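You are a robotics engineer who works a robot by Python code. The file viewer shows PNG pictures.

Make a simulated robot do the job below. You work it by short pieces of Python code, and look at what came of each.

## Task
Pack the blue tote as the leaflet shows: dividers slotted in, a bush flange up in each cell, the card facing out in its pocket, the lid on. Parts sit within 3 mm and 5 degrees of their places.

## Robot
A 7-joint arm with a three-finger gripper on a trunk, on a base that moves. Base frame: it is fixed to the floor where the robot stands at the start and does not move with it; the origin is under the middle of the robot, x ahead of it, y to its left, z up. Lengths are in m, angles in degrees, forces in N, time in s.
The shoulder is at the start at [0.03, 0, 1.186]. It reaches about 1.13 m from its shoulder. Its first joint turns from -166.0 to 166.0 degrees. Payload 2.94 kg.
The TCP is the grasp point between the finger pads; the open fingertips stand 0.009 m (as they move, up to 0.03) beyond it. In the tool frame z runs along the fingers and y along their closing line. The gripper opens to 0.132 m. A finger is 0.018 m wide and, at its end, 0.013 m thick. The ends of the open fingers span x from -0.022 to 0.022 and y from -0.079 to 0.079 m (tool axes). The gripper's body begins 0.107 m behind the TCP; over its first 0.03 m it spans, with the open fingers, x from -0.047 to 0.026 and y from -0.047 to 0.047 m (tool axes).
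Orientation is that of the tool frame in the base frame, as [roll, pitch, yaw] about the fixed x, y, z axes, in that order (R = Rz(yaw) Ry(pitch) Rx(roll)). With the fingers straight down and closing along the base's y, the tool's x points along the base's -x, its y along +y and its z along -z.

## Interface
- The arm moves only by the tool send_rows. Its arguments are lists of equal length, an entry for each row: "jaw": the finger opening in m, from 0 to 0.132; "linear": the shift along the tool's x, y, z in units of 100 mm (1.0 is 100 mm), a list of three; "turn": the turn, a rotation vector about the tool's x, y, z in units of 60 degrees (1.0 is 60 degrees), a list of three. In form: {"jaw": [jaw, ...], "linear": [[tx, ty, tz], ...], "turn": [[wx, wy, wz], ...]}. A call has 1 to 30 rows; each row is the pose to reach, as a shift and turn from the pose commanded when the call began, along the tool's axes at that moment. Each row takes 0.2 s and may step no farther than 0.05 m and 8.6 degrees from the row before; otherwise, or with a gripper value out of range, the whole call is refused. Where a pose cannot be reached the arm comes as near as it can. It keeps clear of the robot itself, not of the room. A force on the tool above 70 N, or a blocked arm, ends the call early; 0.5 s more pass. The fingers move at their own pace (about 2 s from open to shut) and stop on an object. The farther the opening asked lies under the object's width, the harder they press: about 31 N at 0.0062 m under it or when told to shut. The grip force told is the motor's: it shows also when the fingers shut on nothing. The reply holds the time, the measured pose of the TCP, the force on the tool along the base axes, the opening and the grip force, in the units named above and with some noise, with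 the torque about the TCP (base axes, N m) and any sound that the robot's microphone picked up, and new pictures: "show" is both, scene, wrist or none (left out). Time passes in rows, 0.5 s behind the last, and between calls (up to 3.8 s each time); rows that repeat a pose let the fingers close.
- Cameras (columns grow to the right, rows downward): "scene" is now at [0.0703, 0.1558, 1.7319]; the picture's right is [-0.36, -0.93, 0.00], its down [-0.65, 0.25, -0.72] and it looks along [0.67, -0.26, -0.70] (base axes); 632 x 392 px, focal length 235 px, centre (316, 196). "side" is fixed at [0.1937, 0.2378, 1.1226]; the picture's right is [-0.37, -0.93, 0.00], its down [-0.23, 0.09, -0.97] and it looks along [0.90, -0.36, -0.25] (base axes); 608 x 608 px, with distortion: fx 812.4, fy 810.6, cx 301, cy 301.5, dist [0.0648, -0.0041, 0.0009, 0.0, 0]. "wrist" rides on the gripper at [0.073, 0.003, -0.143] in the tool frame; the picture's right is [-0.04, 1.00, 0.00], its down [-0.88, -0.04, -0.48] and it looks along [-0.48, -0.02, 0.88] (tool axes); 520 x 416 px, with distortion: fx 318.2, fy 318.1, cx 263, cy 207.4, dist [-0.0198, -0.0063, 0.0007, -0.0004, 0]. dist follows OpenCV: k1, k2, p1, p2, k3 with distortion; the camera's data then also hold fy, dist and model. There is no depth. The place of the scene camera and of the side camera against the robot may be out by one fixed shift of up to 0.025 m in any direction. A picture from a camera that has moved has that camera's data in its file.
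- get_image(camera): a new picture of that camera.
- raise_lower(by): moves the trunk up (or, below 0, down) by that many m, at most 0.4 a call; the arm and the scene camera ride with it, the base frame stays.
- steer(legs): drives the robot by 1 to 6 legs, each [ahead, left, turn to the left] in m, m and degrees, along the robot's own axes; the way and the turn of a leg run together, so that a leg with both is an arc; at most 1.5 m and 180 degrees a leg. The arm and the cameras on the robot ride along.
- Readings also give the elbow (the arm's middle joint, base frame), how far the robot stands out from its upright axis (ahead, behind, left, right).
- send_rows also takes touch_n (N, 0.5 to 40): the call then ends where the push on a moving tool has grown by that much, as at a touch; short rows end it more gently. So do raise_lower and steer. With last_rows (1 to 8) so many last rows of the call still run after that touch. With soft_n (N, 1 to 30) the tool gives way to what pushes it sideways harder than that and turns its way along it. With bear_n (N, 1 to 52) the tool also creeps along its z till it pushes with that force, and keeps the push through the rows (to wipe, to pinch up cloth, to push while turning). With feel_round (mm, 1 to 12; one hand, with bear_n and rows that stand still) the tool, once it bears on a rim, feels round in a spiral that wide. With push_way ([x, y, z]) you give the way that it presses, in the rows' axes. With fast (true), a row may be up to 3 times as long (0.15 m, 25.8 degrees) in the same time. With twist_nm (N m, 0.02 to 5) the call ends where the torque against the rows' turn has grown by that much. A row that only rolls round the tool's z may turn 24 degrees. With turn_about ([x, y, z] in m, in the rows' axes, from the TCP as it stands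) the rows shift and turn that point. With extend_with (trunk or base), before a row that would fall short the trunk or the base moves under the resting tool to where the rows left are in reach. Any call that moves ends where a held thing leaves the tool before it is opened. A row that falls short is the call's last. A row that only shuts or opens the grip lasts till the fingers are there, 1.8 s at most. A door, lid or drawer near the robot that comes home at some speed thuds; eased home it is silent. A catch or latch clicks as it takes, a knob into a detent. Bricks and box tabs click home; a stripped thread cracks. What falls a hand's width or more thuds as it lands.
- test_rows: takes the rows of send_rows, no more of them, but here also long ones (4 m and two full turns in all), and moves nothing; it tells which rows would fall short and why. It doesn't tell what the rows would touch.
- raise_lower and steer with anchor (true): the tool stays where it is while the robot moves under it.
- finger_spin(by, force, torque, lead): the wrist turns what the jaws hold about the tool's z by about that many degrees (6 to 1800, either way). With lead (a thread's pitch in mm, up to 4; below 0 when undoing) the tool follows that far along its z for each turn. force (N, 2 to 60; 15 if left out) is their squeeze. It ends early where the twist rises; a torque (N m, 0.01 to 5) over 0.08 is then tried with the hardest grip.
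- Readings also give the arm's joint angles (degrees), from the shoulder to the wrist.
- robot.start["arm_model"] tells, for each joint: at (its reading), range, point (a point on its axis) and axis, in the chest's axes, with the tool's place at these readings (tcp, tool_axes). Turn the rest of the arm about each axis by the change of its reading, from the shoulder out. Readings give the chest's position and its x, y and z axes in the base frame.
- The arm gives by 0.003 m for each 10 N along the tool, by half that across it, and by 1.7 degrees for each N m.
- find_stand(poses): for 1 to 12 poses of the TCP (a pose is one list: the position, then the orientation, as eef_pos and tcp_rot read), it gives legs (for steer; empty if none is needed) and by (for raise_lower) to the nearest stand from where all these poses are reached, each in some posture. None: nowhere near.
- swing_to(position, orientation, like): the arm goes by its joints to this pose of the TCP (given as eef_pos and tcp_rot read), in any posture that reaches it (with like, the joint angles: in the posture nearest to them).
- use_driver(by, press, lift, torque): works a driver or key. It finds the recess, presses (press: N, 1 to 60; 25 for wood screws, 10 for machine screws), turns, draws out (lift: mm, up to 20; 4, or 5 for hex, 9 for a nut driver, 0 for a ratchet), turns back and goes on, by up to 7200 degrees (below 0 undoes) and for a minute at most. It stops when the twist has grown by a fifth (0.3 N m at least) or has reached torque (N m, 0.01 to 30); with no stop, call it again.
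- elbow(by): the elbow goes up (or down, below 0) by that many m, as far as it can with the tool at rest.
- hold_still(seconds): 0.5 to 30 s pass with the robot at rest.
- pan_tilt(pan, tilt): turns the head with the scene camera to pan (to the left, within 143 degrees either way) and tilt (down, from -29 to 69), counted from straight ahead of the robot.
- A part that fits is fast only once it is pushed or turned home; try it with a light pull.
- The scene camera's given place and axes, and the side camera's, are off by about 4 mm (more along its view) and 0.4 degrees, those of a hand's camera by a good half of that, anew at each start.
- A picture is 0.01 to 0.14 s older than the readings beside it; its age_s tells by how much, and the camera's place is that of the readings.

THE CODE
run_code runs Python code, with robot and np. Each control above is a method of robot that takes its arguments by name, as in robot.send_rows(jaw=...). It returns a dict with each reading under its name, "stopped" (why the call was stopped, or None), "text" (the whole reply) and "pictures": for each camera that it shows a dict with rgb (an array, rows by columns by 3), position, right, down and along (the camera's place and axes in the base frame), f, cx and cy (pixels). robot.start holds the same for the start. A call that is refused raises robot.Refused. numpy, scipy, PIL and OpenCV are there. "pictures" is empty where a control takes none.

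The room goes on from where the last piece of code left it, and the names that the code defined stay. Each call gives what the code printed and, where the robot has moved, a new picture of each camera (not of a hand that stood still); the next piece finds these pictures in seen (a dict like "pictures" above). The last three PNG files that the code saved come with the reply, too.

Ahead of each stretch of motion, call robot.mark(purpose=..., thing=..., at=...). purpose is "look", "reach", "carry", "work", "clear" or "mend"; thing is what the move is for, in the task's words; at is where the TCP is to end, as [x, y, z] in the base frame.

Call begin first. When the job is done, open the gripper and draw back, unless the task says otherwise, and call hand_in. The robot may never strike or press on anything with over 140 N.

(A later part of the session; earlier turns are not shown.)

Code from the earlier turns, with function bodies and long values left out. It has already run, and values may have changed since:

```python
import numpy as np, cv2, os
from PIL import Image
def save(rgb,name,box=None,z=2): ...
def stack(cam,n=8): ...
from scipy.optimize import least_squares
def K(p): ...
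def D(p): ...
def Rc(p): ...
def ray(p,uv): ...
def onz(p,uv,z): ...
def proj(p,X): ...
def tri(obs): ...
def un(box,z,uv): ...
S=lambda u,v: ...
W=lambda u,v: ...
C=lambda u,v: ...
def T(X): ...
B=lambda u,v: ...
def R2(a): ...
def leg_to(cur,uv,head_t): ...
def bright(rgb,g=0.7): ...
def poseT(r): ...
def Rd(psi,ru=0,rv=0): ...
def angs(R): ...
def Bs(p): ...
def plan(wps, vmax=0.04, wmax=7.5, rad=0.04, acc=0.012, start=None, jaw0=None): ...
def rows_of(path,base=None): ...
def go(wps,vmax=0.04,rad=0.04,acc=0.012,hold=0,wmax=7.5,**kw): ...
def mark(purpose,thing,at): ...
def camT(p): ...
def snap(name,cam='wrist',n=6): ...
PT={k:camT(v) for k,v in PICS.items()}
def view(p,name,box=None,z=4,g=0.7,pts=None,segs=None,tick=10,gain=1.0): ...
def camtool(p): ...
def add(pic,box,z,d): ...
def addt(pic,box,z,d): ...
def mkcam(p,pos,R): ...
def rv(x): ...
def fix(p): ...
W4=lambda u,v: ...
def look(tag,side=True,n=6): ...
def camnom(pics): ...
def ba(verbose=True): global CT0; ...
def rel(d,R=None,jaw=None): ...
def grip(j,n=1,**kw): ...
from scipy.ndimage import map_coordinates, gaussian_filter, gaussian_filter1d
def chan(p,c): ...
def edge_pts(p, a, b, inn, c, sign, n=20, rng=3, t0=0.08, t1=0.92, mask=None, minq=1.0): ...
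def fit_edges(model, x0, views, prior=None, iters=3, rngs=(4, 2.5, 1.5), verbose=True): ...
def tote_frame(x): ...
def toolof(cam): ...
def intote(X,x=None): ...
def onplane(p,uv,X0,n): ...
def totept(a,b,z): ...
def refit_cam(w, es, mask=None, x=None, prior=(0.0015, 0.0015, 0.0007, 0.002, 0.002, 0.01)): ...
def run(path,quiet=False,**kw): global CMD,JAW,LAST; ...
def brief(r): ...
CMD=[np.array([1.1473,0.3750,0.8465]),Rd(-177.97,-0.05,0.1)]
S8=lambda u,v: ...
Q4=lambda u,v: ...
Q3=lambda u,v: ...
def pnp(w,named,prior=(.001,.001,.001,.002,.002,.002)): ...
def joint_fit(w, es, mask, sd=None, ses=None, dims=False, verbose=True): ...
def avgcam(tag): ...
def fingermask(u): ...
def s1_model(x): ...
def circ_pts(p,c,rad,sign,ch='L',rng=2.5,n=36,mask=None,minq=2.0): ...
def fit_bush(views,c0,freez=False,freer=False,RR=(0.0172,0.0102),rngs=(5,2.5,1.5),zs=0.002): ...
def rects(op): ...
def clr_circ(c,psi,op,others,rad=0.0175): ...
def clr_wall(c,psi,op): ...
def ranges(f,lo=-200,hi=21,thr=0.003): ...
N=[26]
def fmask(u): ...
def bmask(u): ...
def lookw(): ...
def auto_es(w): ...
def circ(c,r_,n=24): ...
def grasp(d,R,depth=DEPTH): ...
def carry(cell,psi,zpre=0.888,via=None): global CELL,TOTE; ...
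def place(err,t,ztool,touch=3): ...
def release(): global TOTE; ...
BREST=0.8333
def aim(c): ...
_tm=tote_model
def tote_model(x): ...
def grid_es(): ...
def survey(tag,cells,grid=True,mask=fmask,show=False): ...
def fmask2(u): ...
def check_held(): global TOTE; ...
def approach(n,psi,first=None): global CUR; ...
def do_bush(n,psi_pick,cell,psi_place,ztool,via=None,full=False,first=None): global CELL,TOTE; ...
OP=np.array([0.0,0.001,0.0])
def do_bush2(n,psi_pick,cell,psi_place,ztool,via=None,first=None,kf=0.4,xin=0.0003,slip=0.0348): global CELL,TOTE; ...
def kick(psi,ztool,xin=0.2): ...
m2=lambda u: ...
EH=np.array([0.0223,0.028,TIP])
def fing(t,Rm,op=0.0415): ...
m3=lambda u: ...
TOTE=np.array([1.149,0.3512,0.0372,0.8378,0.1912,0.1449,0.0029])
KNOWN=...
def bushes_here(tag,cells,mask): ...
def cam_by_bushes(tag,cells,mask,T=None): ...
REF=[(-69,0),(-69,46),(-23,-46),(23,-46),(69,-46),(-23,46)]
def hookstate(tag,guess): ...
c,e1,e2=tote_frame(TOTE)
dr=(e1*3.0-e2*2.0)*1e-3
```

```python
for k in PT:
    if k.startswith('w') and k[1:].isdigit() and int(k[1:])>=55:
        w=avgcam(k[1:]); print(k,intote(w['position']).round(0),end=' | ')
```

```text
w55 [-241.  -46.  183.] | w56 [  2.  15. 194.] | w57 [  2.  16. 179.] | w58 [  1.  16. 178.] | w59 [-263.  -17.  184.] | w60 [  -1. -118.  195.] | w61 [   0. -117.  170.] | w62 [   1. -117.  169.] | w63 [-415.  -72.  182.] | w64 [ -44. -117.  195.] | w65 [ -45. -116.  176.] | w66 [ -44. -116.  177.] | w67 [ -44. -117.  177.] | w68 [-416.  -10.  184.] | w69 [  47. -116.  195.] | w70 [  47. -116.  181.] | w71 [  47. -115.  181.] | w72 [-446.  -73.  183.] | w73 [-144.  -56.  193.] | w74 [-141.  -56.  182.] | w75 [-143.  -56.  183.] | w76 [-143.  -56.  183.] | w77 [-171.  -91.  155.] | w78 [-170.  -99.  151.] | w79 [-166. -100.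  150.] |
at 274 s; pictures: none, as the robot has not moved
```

```python
PK={}
for tag in ['60','61','62','64','65','66','67','69','70','71']:
    w=avgcam(tag); X7,w=joint_fit(w,auto_es(w)+grid_es(),fmask,verbose=False); PK[tag]=(w,X7)
def TP(X7,a,b,z):
    c,e1,e2=tote_frame(X7); return c+e1*a*1e-3+e2*b*1e-3+np.array([0,0,z*1e-3])
def crop(tag,a,z=14,h=18):
    w,X7=PK[tag]; u=proj(w,TP(X7,a,-75,-15))[0]; box=(int(u[0])-h,int(u[1])-h,int(u[0])+h,int(u[1])+h)
    return view(w,None,box,z,g=0.55,tick=5,gain=1.5),box
ims=[]
for tag in ['61','66','70']:
    for a in (36,-36):
        im,box=crop(tag,a); ims.append(im); print(tag,a,box)
W=ims[0].width; big=Image.new('RGB',(W*3,W*2))
for i,im in enumerate(ims): big.paste(im,((i//2)*W,(i%2)*W))
big.save('a.png')
```

```text
tote [1.1482 0.3534 0.0371 0.8378 0.1912 0.1449 0.0029] 2.12 cam shift [ 0.  -0.1 -0.2] [ 0.07  0.02 -0.  ]
tote [1.1474 0.3531 0.0373 0.8378 0.1912 0.1449 0.0029] 2.14 cam shift [ 0.1 -0.1 -0.9] [ 0.04 -0.01 -0.  ]
tote [1.1485 0.3531 0.0369 0.8378 0.1912 0.1449 0.0029] 2.11 cam shift [ 0.  -0.1 -0.1] [ 0.06  0.01 -0.  ]
tote [1.1474 0.3527 0.0381 0.8378 0.1912 0.1449 0.0029] 2.18 cam shift [ 0.  -0.  -0.2] [ 0.02  0.   -0.  ]
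tote [1.1483 0.3525 0.0386 0.8378 0.1912 0.1449 0.0029] 2.21 cam shift [ 0.  -0.  -0.3] [ 0.02  0.02 -0.  ]
tote [1.1479 0.3527 0.0383 0.8378 0.1912 0.1449 0.0029] 2.19 cam shift [ 0.  -0.  -0.4] [ 0.03  0.03 -0.  ]
tote [1.148  0.3521 0.0374 0.8378 0.1912 0.1449 0.0029] 2.15 cam shift [ 0.  -0.  -0.8] [ 0.03  0.03 -0.  ]
tote [1.1479 0.3523 0.0369 0.8378 0.1912 0.1449 0.0029] 2.12 cam shift [ 0. -0. -0.] [ 0.02 -0.04 -0.  ]
tote [1.1481 0.352  0.0371 0.8378 0.1912 0.1449 0.0029] 2.12 cam shift [ 0.  -0.  -0.7] [-0.01 -0.01 -0.  ]
tote [1.148  0.3527 0.0375 0.8378 0.1912 0.1449 0.0029] 2.15 cam shift [ 0.  -0.   0.3] [ 0.02 -0.   -0.  ]
61 36 (212, 120, 248, 156)
61 -36 (334, 84, 370, 120)
66 36 (143, 132, 179, 168)
66 -36 (254, 100, 290, 136)
70 36 (285, 89, 321, 125)
70 -36 (408, 54, 444, 90)
at 274 s; pictures: a.png
```

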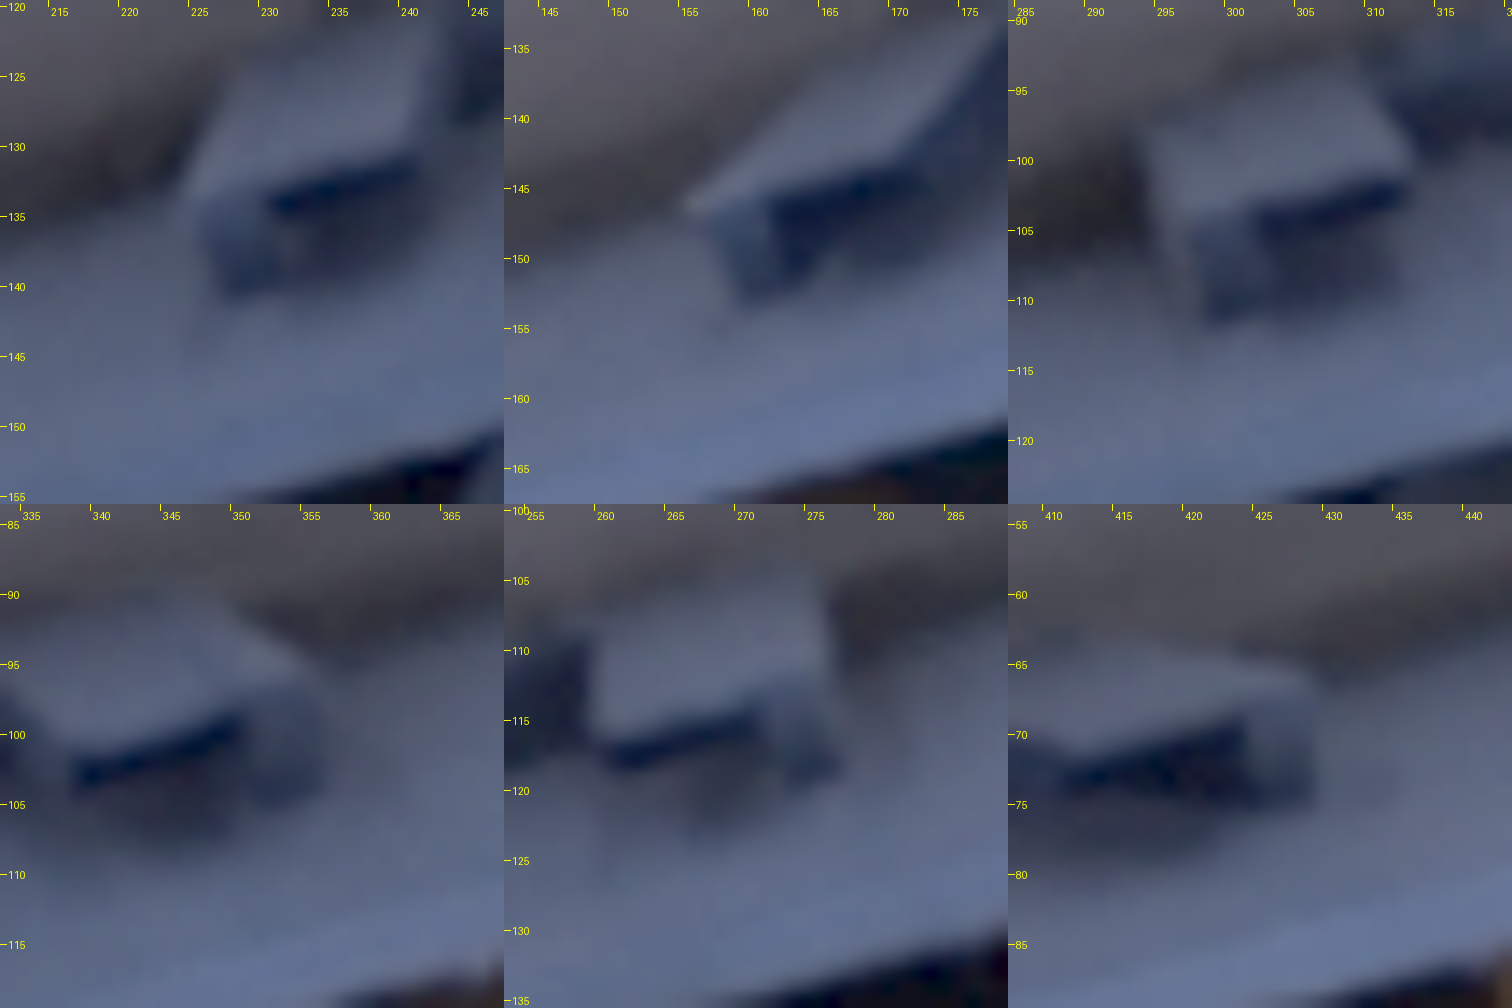

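```python
def tri_tote(obs):
    def f(q): return np.concatenate([proj(PK[t][0],TP(PK[t][1],*q))[0]-np.array(uv) for t,uv in obs.items()])
    s=least_squares(f,[0,-75,-10]); return s.x.round(1),np.abs(s.fun).max().round(1)
F={'A':[(230.2,133.6),(161.3,146.0),(302.2,104.0)],'B':[(241,131),(171.5,143.3),(313.3,101.2)],'C':[(231,140),(163,152),(303,111)],'D':[(227,141),(159.3,153.3),(298.5,112)],
 "A'":[(351,98.3),(271.5,114),(424.3,68.7)],"B'":[(338.7,101.8),(260,117),(411,72)],"D'":[(357,104.3),(277.7,118.5),(429.7,74.8)],
 'outer top front':[(224.7,133.5),(155.5,146.3),(296,103)],"outer top front'":[(355.5,95),(276.5,110.5),(429,66)],
 'lip bottom outer':[(228.7,123.5),(167,135.5),(293.8,98)]}
for k,v in F.items(): print(k,*tri_tote(dict(zip(['61','66','70'],v))))
view(PK['61'][0],'a.png',(205,70,375,165),8,g=0.55,gain=1.5)
view(PK['70'][0],'b.png',(280,40,450,135),8,g=0.55,gain=1.5)
```

```text
A [ 36.1 -76.8 -18.6] 0.3
B [ 29.3 -76.5 -18.8] 0.4
C [ 36.7 -72.9 -18.3] 0.5
D [ 39.4 -72.9 -18.7] 0.3
A' [-36.3 -76.9 -17.8] 0.2
B' [-29.2 -76.9 -18.8] 0.4
D' [-39.1 -72.8 -18. ] 0.5
outer top front [ 39.4 -78.  -18.4] 0.6
outer top front' [-39.5 -77.6 -19.5] 0.4
lip bottom outer [ 39.3 -77.5 -43.7] 0.6
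at 274 s; pictures: a.png, b.png
```

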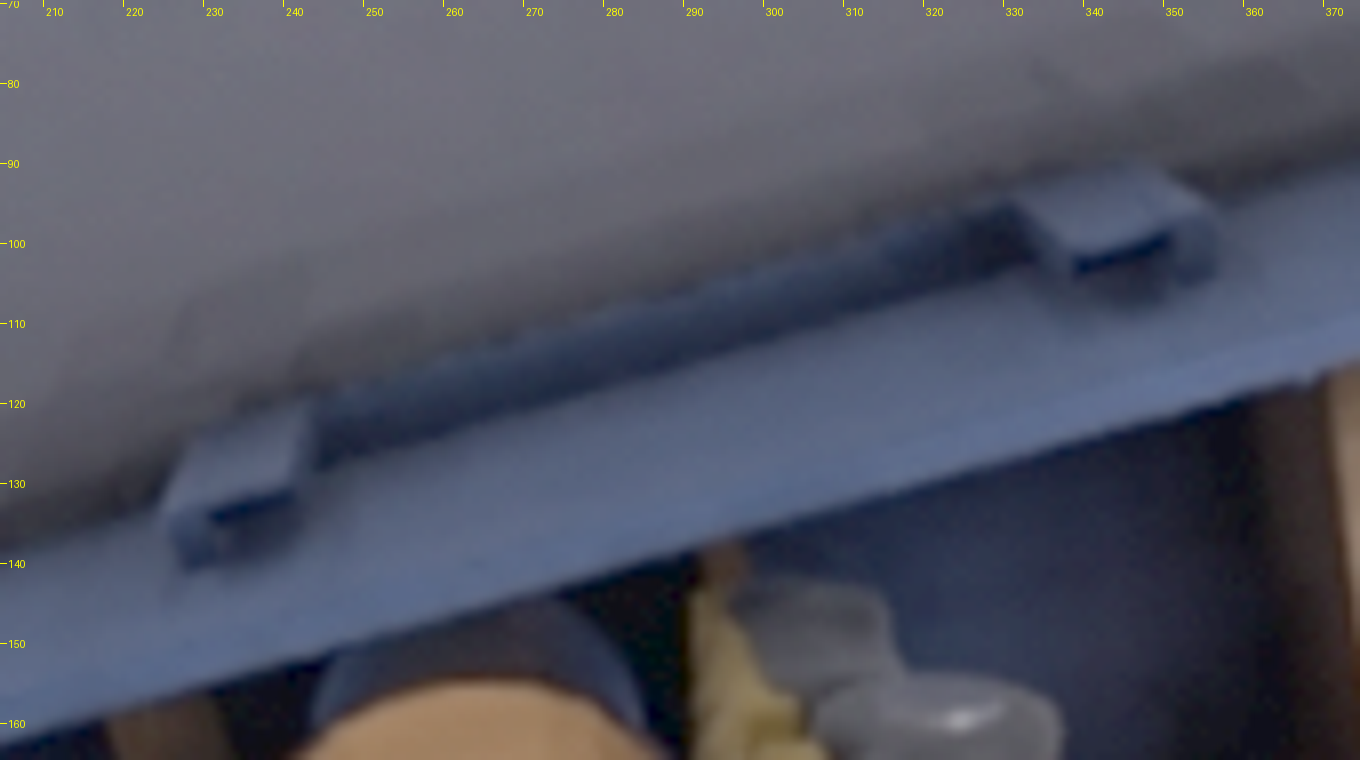

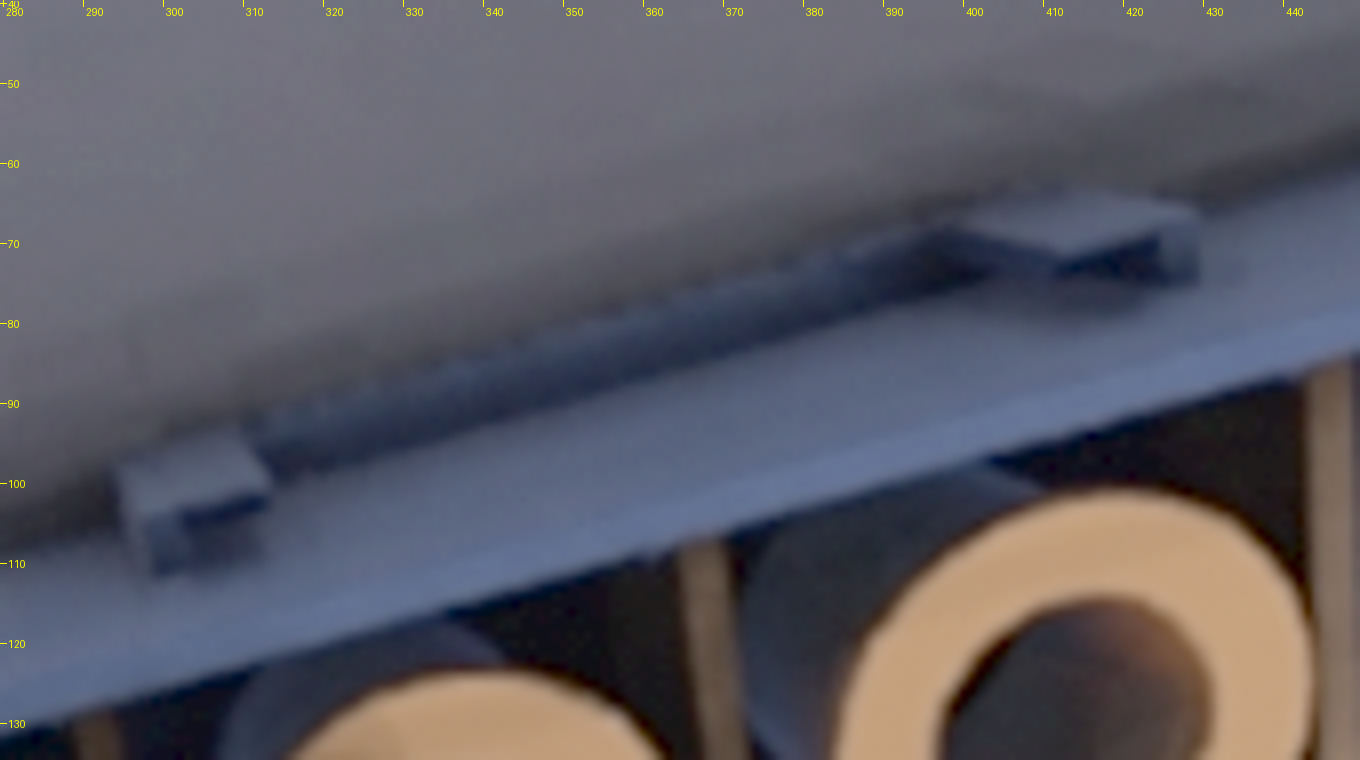

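```python
mark('clear','bush',[1.075,0.30,0.912])
p1=CMD[0]+(-e1*0.6+e2*1.0)*1e-3+[0,0,0.002]; p2=p1+[0,0,0.010]
r=go([(p1,),(p2,),(np.array([1.075,0.30,0.912]),Rd(-174),0.036)],vmax=0.02,acc=0.004,rad=0.005)
lookw(); w,X7,o=survey(str(N[0]-1),[(-69,-46),(-69,0),(-69,46),(-23,-46),(23,-46),(-23,46),(69,-46)])
view(w,'a.png',None,2.5,g=0.55,tick=20,segs=sum([circ(x[:3],x[3])+circ(x[:3],x[4]) for x in o.values()],[])+[v[:2] for v in _tm(X7).values()])
```

```text
t 276.4 stop  P [1.0759 0.3014 0.9122] ang [-174.     -0.24   -0.63] F [0.4 0.  0.1] M [-0.04  0.01  0.03] w 0.0368 gf 0.1 q [7.2, 34.5, 37.1, 78.3, -0.9, 29.9, 77.7]
   meas-cmd mm [0.9 1.4 0.2] deg [-0.24 -0.63 -0.  ]
tote [1.1497 0.352  0.0376 0.8378 0.1912 0.1449 0.0029] 2.15 cam shift [-0.  -0.  -0.2] [-0.02  0.02 -0.  ]
   (-69, -46) err [-0.4 -0.9] n 72 0.1
   (-69, 0) err [1.5 0.9] n 12 0.26
   (-69, 46) err [1.  0.1] n 72 0.11
   (-23, -46) err [ 1.  -0.4] n 72 0.25
   (23, -46) err [ 0.6 -0.4] n 72 0.2
   (-23, 46) err [-0.8 -0.1] n 26 0.31
   (69, -46) err [-0.2 -1.5] n 72 0.21
   tool in tote [-75.8 -48.3  74. ]
at 276 s; pictures: scene, wrist, side, a.png
```

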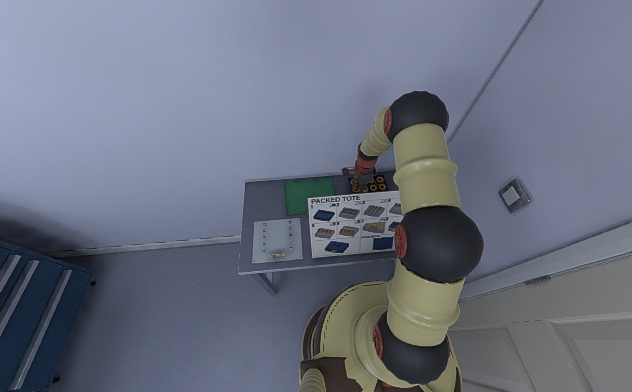

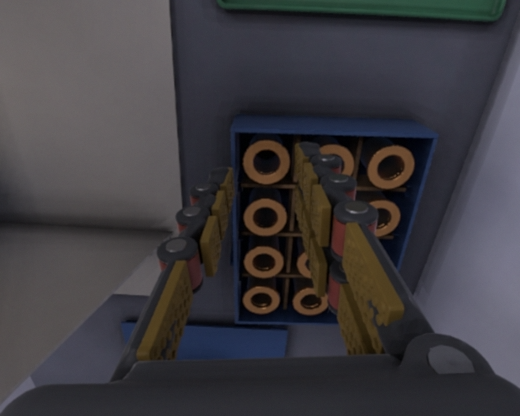

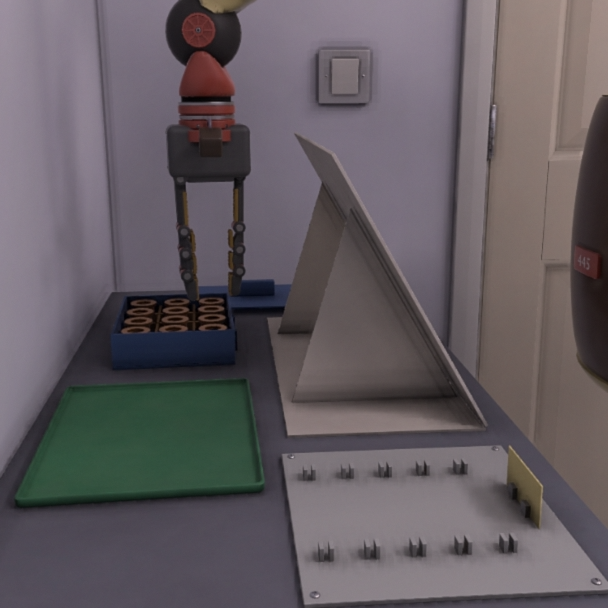

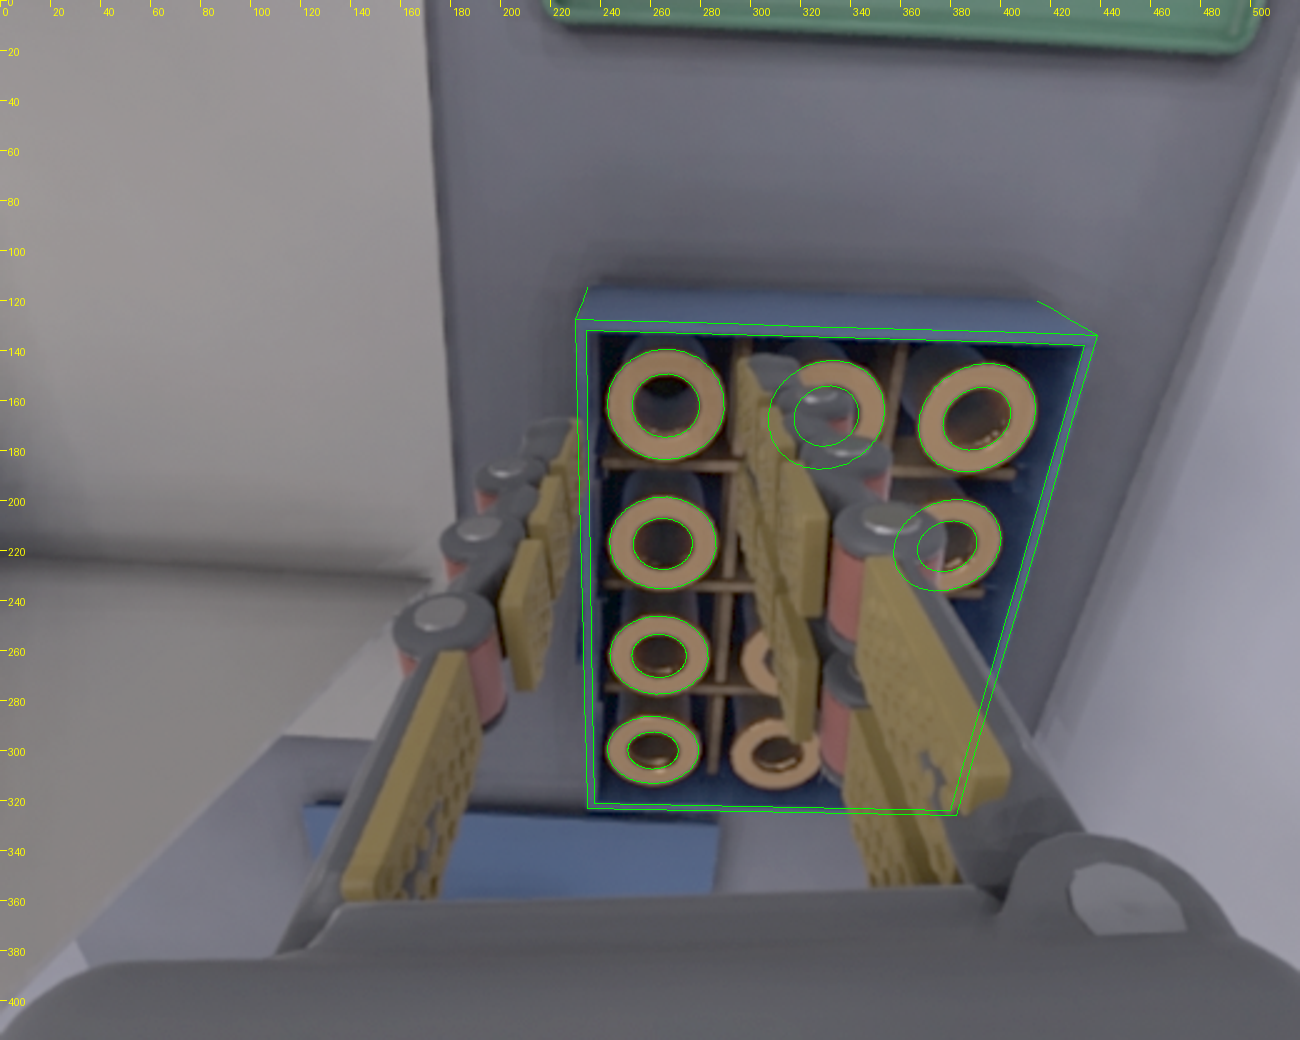

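```python
TOTE=X7; KNOWN[(-69,-46)]=(-0.4,-0.9)
CARD=np.array([0.6847,0.0558,0.831])
pre=CARD+[0,0.0003,0.033+0.012+0.0018]
mark('reach','card',CARD+[0,0,0.027])
path=plan([(np.array([0.745,0.30,0.915]),Rd(-180),0.024),(np.array([pre[0],pre[1]+0.004,0.905]),None,0.02),(pre,)],rad=0.06)
print(len(path)); print([tuple(p.round(3)) for p,_,_ in path][6:14])
r=run(path)
w,sd=lookw(); t,Rm=toolof(w); print(t,angs(Rm))
A=np.array([0.6497,0.0558,0.831]);B=np.array([0.7198,0.0558,0.831])
view(w,'a.png',(200,90,330,260),6,g=0.7,segs=[(A,B),(A,A-[0,0,.035])])
view(sd,'b.png',(470,380,590,540),6,g=0.7,segs=[(A,B),(A,A-[0,0,.035])])
```

```text
18
[(np.float64(0.85), np.float64(0.3), np.float64(0.914)), (np.float64(0.811), np.float64(0.3), np.float64(0.914)), (np.float64(0.776), np.float64(0.296), np.float64(0.915)), (np.float64(0.75), np.float64(0.279), np.float64(0.914)), (np.float64(0.733), np.float64(0.251), np.float64(0.913)), (np.float64(0.723), np.float64(0.214), np.float64(0.911)), (np.float64(0.714), np.float64(0.176), np.float64(0.91)), (np.float64(0.704), np.float64(0.139), np.float64(0.908))]
t 281.0 stop  P [0.6843 0.0559 0.8753] ang [-179.8    0.1    0. ] F [ 0.3 -0.2 -1. ] M [-0.01 -0.    0.  ] w 0.02 gf 0.1 q [-41.9, 25.2, 47.0, 93.0, -0.7, 14.5, 132.4]
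   meas-cmd mm [-0.4 -0.2 -2.5] deg [0.1 0.  0.2]
[0.6847 0.0558 0.876 ] [-179.7553    0.0987   -0.07  ]
at 281 s; pictures: scene, wrist, side, a.png, b.png
```

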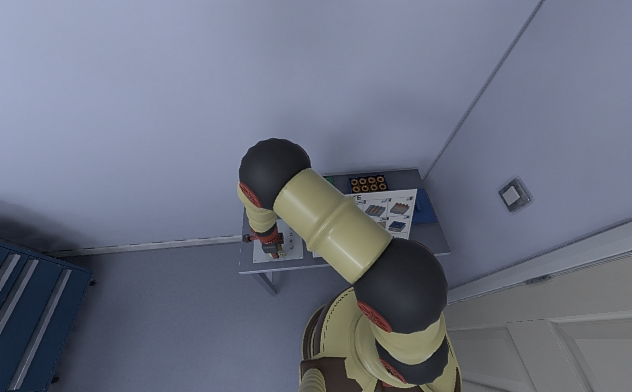

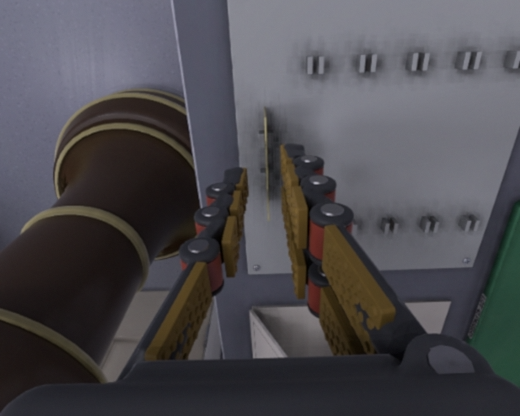

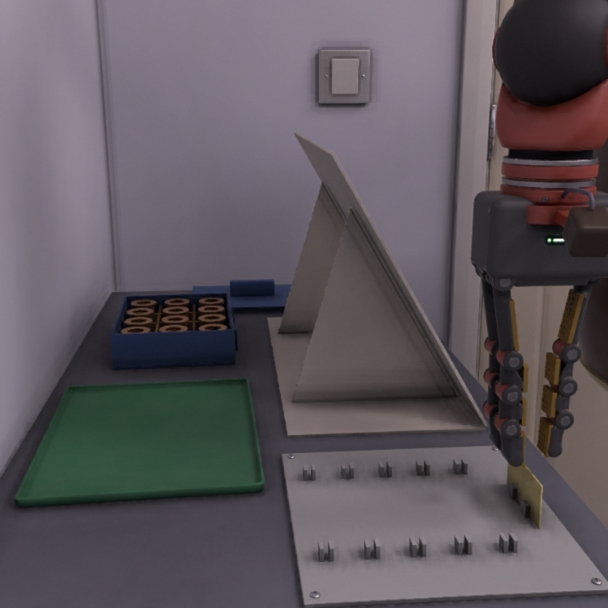

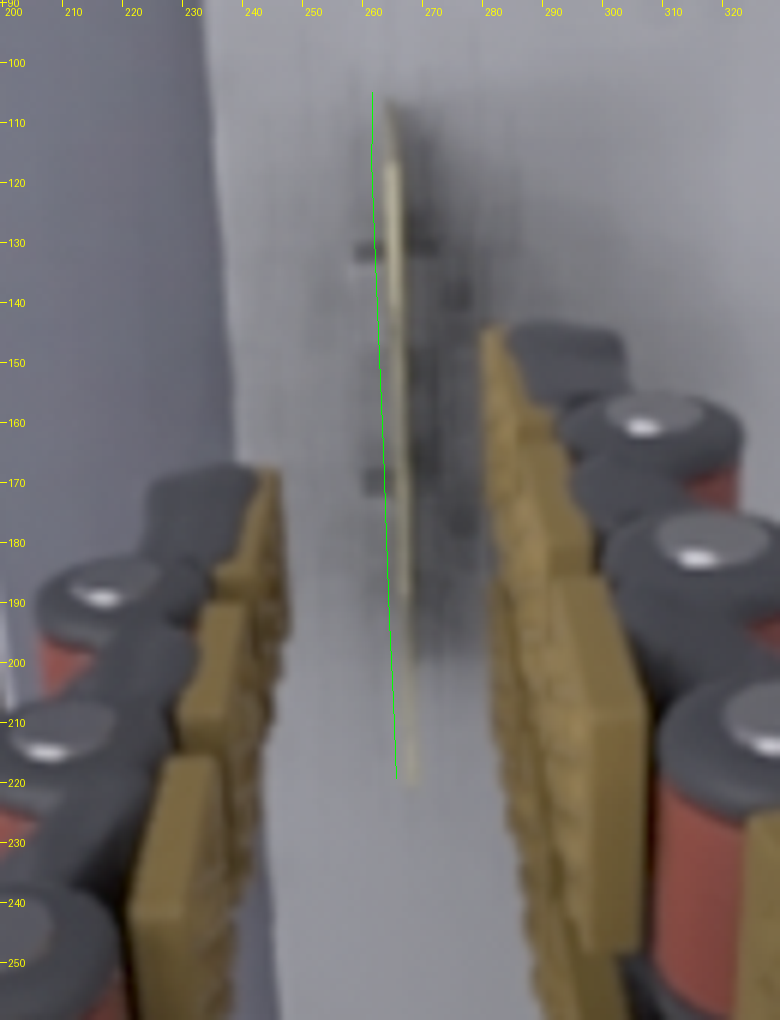

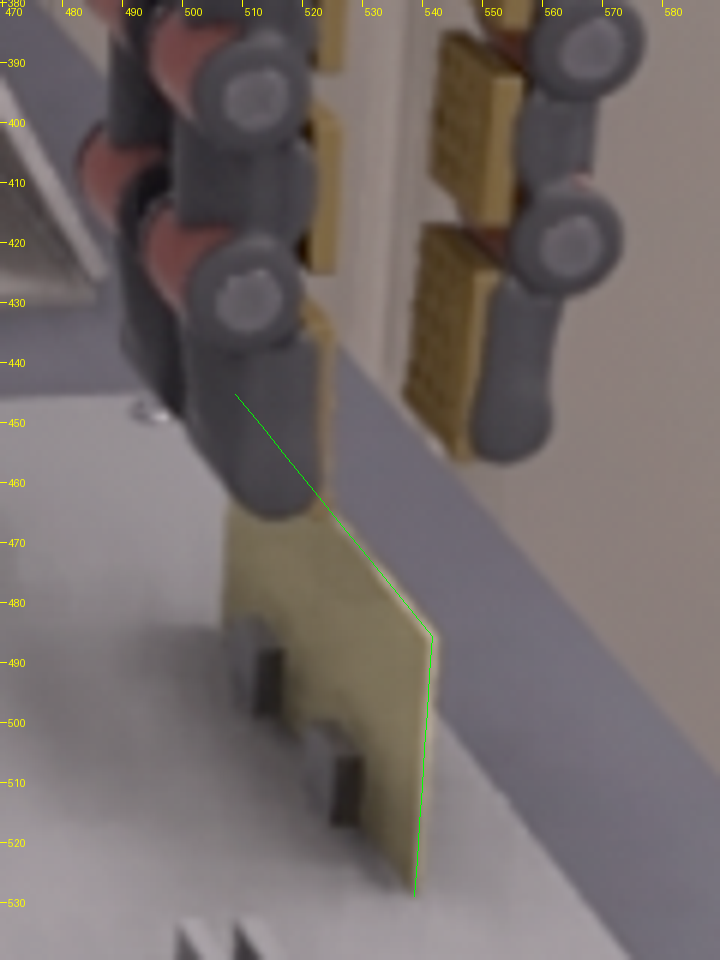

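```python
I=gaussian_filter(chan(w,'L'),0.5)
def ridge(rgbch,v,u0,u1):
    us=np.arange(u0,u1,0.1); p=map_coordinates(rgbch,[np.full_like(us,v),us],order=3); return us[np.argmax(p)]
Y=(w['rgb'][...,0].astype(float)+w['rgb'][...,1])/2-w['rgb'][...,2]
vs=np.arange(120,218,8); us=[ridge(gaussian_filter(Y,(2,0.6)),v,262,272) for v in vs]; print(np.round(us,1))
k=np.polyfit(vs,us,1)
Pn=onz(w,(np.polyval(k,116.8),116.8),0.831); Pf=onz(w,(np.polyval(k,220.5),220.5),0.831); Pb=onz(w,(264.2,106.5),0.7963)
print(Pn,Pf,Pb,np.linalg.norm(Pf-Pn))
print('tool frame',(Rm.T@(np.ravel(Pn)-t)*1e3).round(1),(Rm.T@(np.ravel(Pf)-t)*1e3).round(1),(Rm.T@(np.ravel(Pb)-t)*1e3).round(1))
```

```text
[265.  265.2 265.4 265.8 266.1 266.3 266.6 266.9 267.  267.4 267.6 267.6 268.1]
[0.6501 0.0578 0.831 ] [0.7208 0.0576 0.831 ] [0.6507 0.0575 0.7963] 0.07070455369776628
tool frame [34.6  2.  45. ] [-36.1   1.5  45.1] [34.1  1.7 79.7]
at 281 s; pictures: none, as the robot has not moved
```

```python
lat=Rm[:,0]*(-0.00075)+Rm[:,1]*0.00175; lat[2]=0
Rn=rv([0,0,np.radians(-0.3)])@CMD[1]
r=go([rel(lat+[0,0,-0.006],Rn,0.016),rel(lat+[0,0,-0.0185],None,0.012)],vmax=0.005,acc=0.004,rad=0.002,touch_n=4)
assert not r['stopped']
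r=grip(0.0,2)
w,sd=lookw(); t,Rm=toolof(w); print(t,angs(Rm))
view(w,'a.png',(200,90,330,260),6,g=0.7)
view(sd,'b.png',(470,400,590,540),6,g=0.7)
```

```text
t 283.2 stop  P [0.6865 0.059  0.8568] ang [-180.3   -0.4   -0.1] F [0.4 0.1 0.2] M [0.01 0.01 0.02] w 0.0116 gf 0.0 q [-41.4, 27.7, 47.5, 91.3, 0.6, 13.5, 131.1]
   meas-cmd mm [ 1.   1.1 -2.5] deg [-0.4 -0.1 -0. ]
t 284.4 stop  P [0.6865 0.059  0.8572] ang [-180.3   -0.1   -0.2] F [-0.2 -0.7 -0.1] M [-0.03  0.02 -0.01] w 0.0006 gf 26.4 q [-41.5, 27.6, 47.5, 91.3, -0.3, 13.4, 132.1]
    ['mean force: [-0.24, -0.21, -0.09]']
   meas-cmd mm [ 1.   1.1 -2.1] deg [-0.1 -0.2 -0. ]
[0.6866 0.0589 0.8572] [-180.2386   -0.1061   -0.1793]
at 284 s; pictures: scene, wrist, side, a.png, b.png
```

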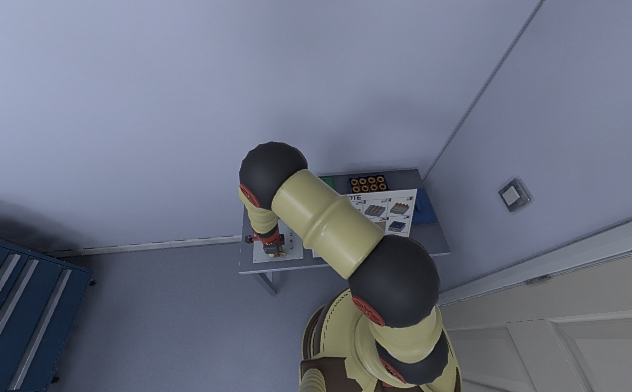

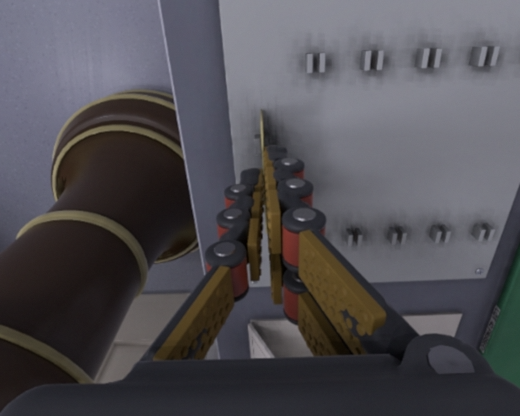

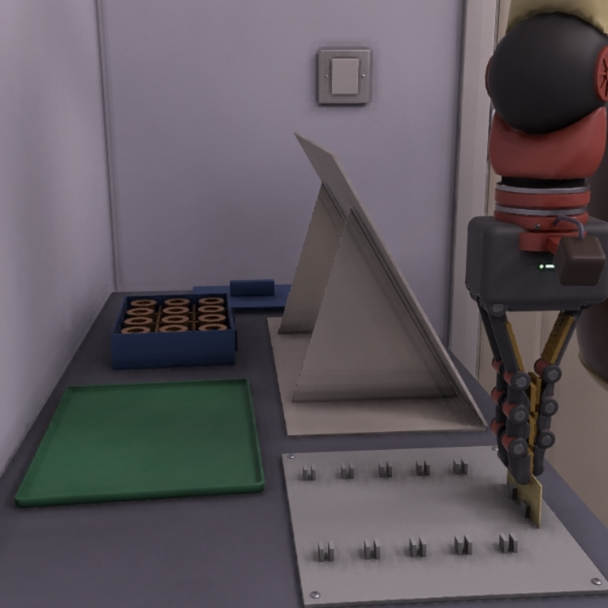

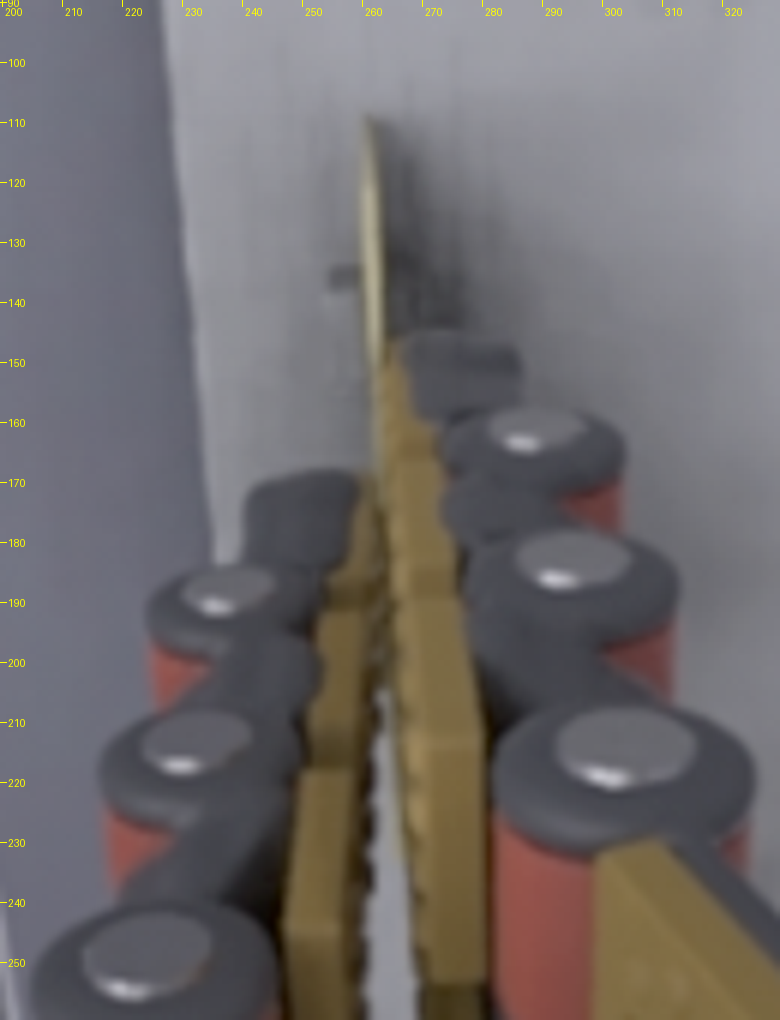

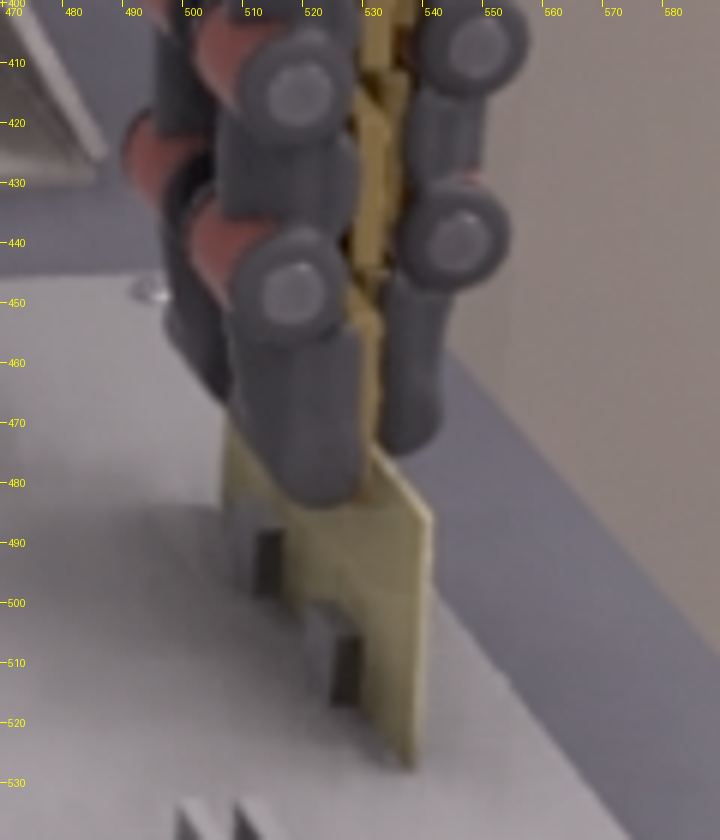

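```python
print(OP)
CH=np.array([0.00115,0,0.0609])  # card bottom middle in the tool frame
Rt=Rd(-180+np.degrees(TOTE[2])-0.15)
tg=TP(TOTE,0,-76.8,-9)-Rt@CH-OP
mark('carry','card',TP(TOTE,0,-74,-27)-Rt@CH)
up=CMD[0]+[0,0,0.03]
path=plan([(up,),(np.array([CMD[0][0]+0.004,CMD[0][1]+0.02,0.918]),),(np.array([0.745,0.295,0.925]),),(np.array([tg[0]-0.03,tg[1],0.925]),Rt),(np.array([tg[0],tg[1],0.915]),),(tg,)],rad=0.06,acc=0.007)
print(len(path)); 
for p,R,j in path[:5]+path[-8:]: print((p+R@CH).round(4),intote(p+OP+R@CH).round(1))
print(robot.test_rows(**rows_of(path))['text'])
```

```text
[0.    0.001 0.   ]
23
[0.6843 0.0579 0.8054] [-476.  -275.5  -32.4]
[0.6844 0.0582 0.8192] [-476.  -275.1  -18.6]
[0.6856 0.0646 0.8379] [-474.4 -268.7    0.1]
[0.6897 0.0831 0.8553] [-469.7 -250.4   17.5]
[0.698  0.1158 0.8583] [-460.2 -218.1   20.5]
[0.9958 0.2812 0.8641] [-156.4  -64.    26.3]
[1.0355 0.279  0.8641] [-116.8  -67.6   26.3]
[1.0752 0.2768 0.8641] [-77.2 -71.3  26.3]
[1.1099 0.275  0.8641] [-42.6 -74.5  26.3]
[1.1369 0.2743 0.8593] [-15.6 -76.2  21.5]
[1.1513 0.2743 0.8488] [ -1.3 -76.8  11. ]
[1.1525 0.2743 0.8358] [ -0.  -76.8  -2. ]
[1.1525 0.2743 0.8288] [ -0.  -76.8  -9. ]
every row is in reach
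at 284 s; pictures: scene, wrist, side
```

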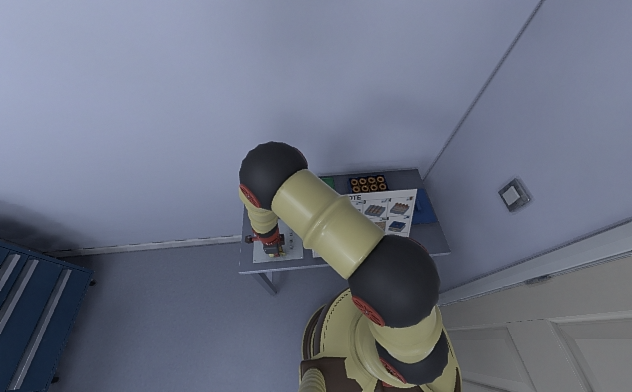

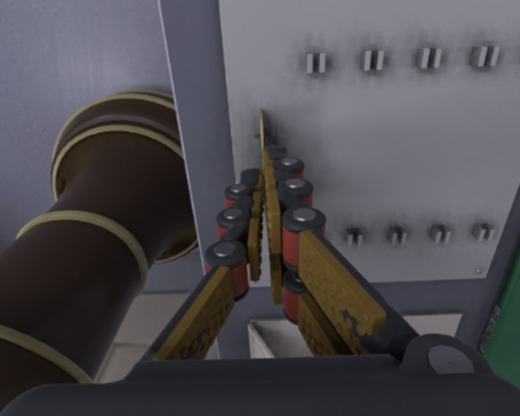

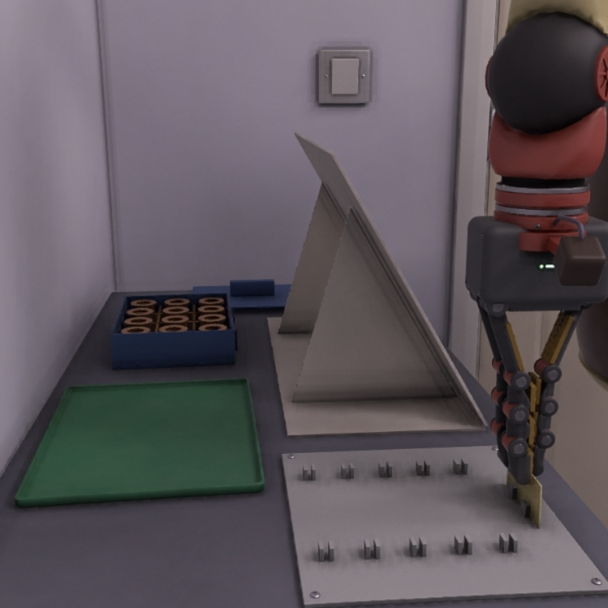

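```python
tg=TP(TOTE,0,-75.5,5)-Rt@CH-OP
up=CMD[0]+[0,0,0.036]
path=plan([(up,),(np.array([CMD[0][0]+0.004,CMD[0][1]+0.02,0.92]),),(np.array([0.745,0.295,0.925]),),(np.array([tg[0]-0.01,tg[1],0.925]),Rt),(tg,)],rad=0.06,acc=0.006)
r=run(path)
w,sd=lookw(); X7,w=joint_fit(w,auto_es(w),fmask,verbose=True); t,Rm=toolof(w); print(intote(t+Rm@CH,X7),angs(Rm))
def cardsegs(t,Rm,ch=None):
    ch=CH if ch is None else ch
    P=[t+Rm@(ch+np.array([x,0,z])) for x,z in[(0.035,0),(-0.035,0),(-0.035,-0.0347),(0.035,-0.0347)]]
    return [(P[i],P[(i+1)%4]) for i in range(4)]
def pocksegs(X7):
    S=[]
    for s in(1,-1):
        P=[TP(X7,s*a,b,-18.5) for a,b in[(39.3,-72.5),(39.3,-77.7),(29.2,-77.7),(29.2,-75.6),(36.3,-75.6),(36.3,-72.5)]]
        S+=[(P[i],P[i+1]) for i in range(5)]
    return S
view(w,'a.png',(225,85,305,185),10,g=0.6,gain=1.3)
view(w,'b.png',(225,85,305,185),10,g=0.6,gain=1.3,segs=cardsegs(t,Rm)+pocksegs(X7)+[v[:2] for v in _tm(X7).values()])
view(sd,'c.png',(200,260,280,370),9,g=0.6,gain=1.3)
```

```text
t 290.3 stop  P [1.1527 0.2745 0.9035] ang [-178.2     0.01   -0.4 ] F [-0.6  0.5 -0.3] M [ 0.01 -0.02  0.  ] w 0.0006 gf 26.8 q [15.1, 34.0, 38.3, 79.1, -0.6, 28.2, 73.7]
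   meas-cmd mm [-0.9 -1.1 -0.2] deg [ 0.01 -0.4  -0.2 ]
[(0, 'of', 13, 0.09, 0.08), (0, 'if', 13, -0.11, 0.12), (0, 'or', 19, -0.0, 0.18), (0, 'ol', 19, 0.1, 0.05), (0, 'il', 20, -0.0, 0.05), (0, 'ol', 20, 0.09, 0.05), (0, 'il', 20, -0.11, 0.06)]
tote [1.1489 0.3514 0.0382 0.8378 0.1912 0.1449 0.0029] 2.19 cam shift [ 0.   0.  -0.6] [-0.01  0.   -0.  ]
[  1.1745 -76.6332   4.908 ] [-178.1625   -0.0182   -0.3567]
at 290 s; pictures: scene, wrist, side, a.png, b.png, c.png
```

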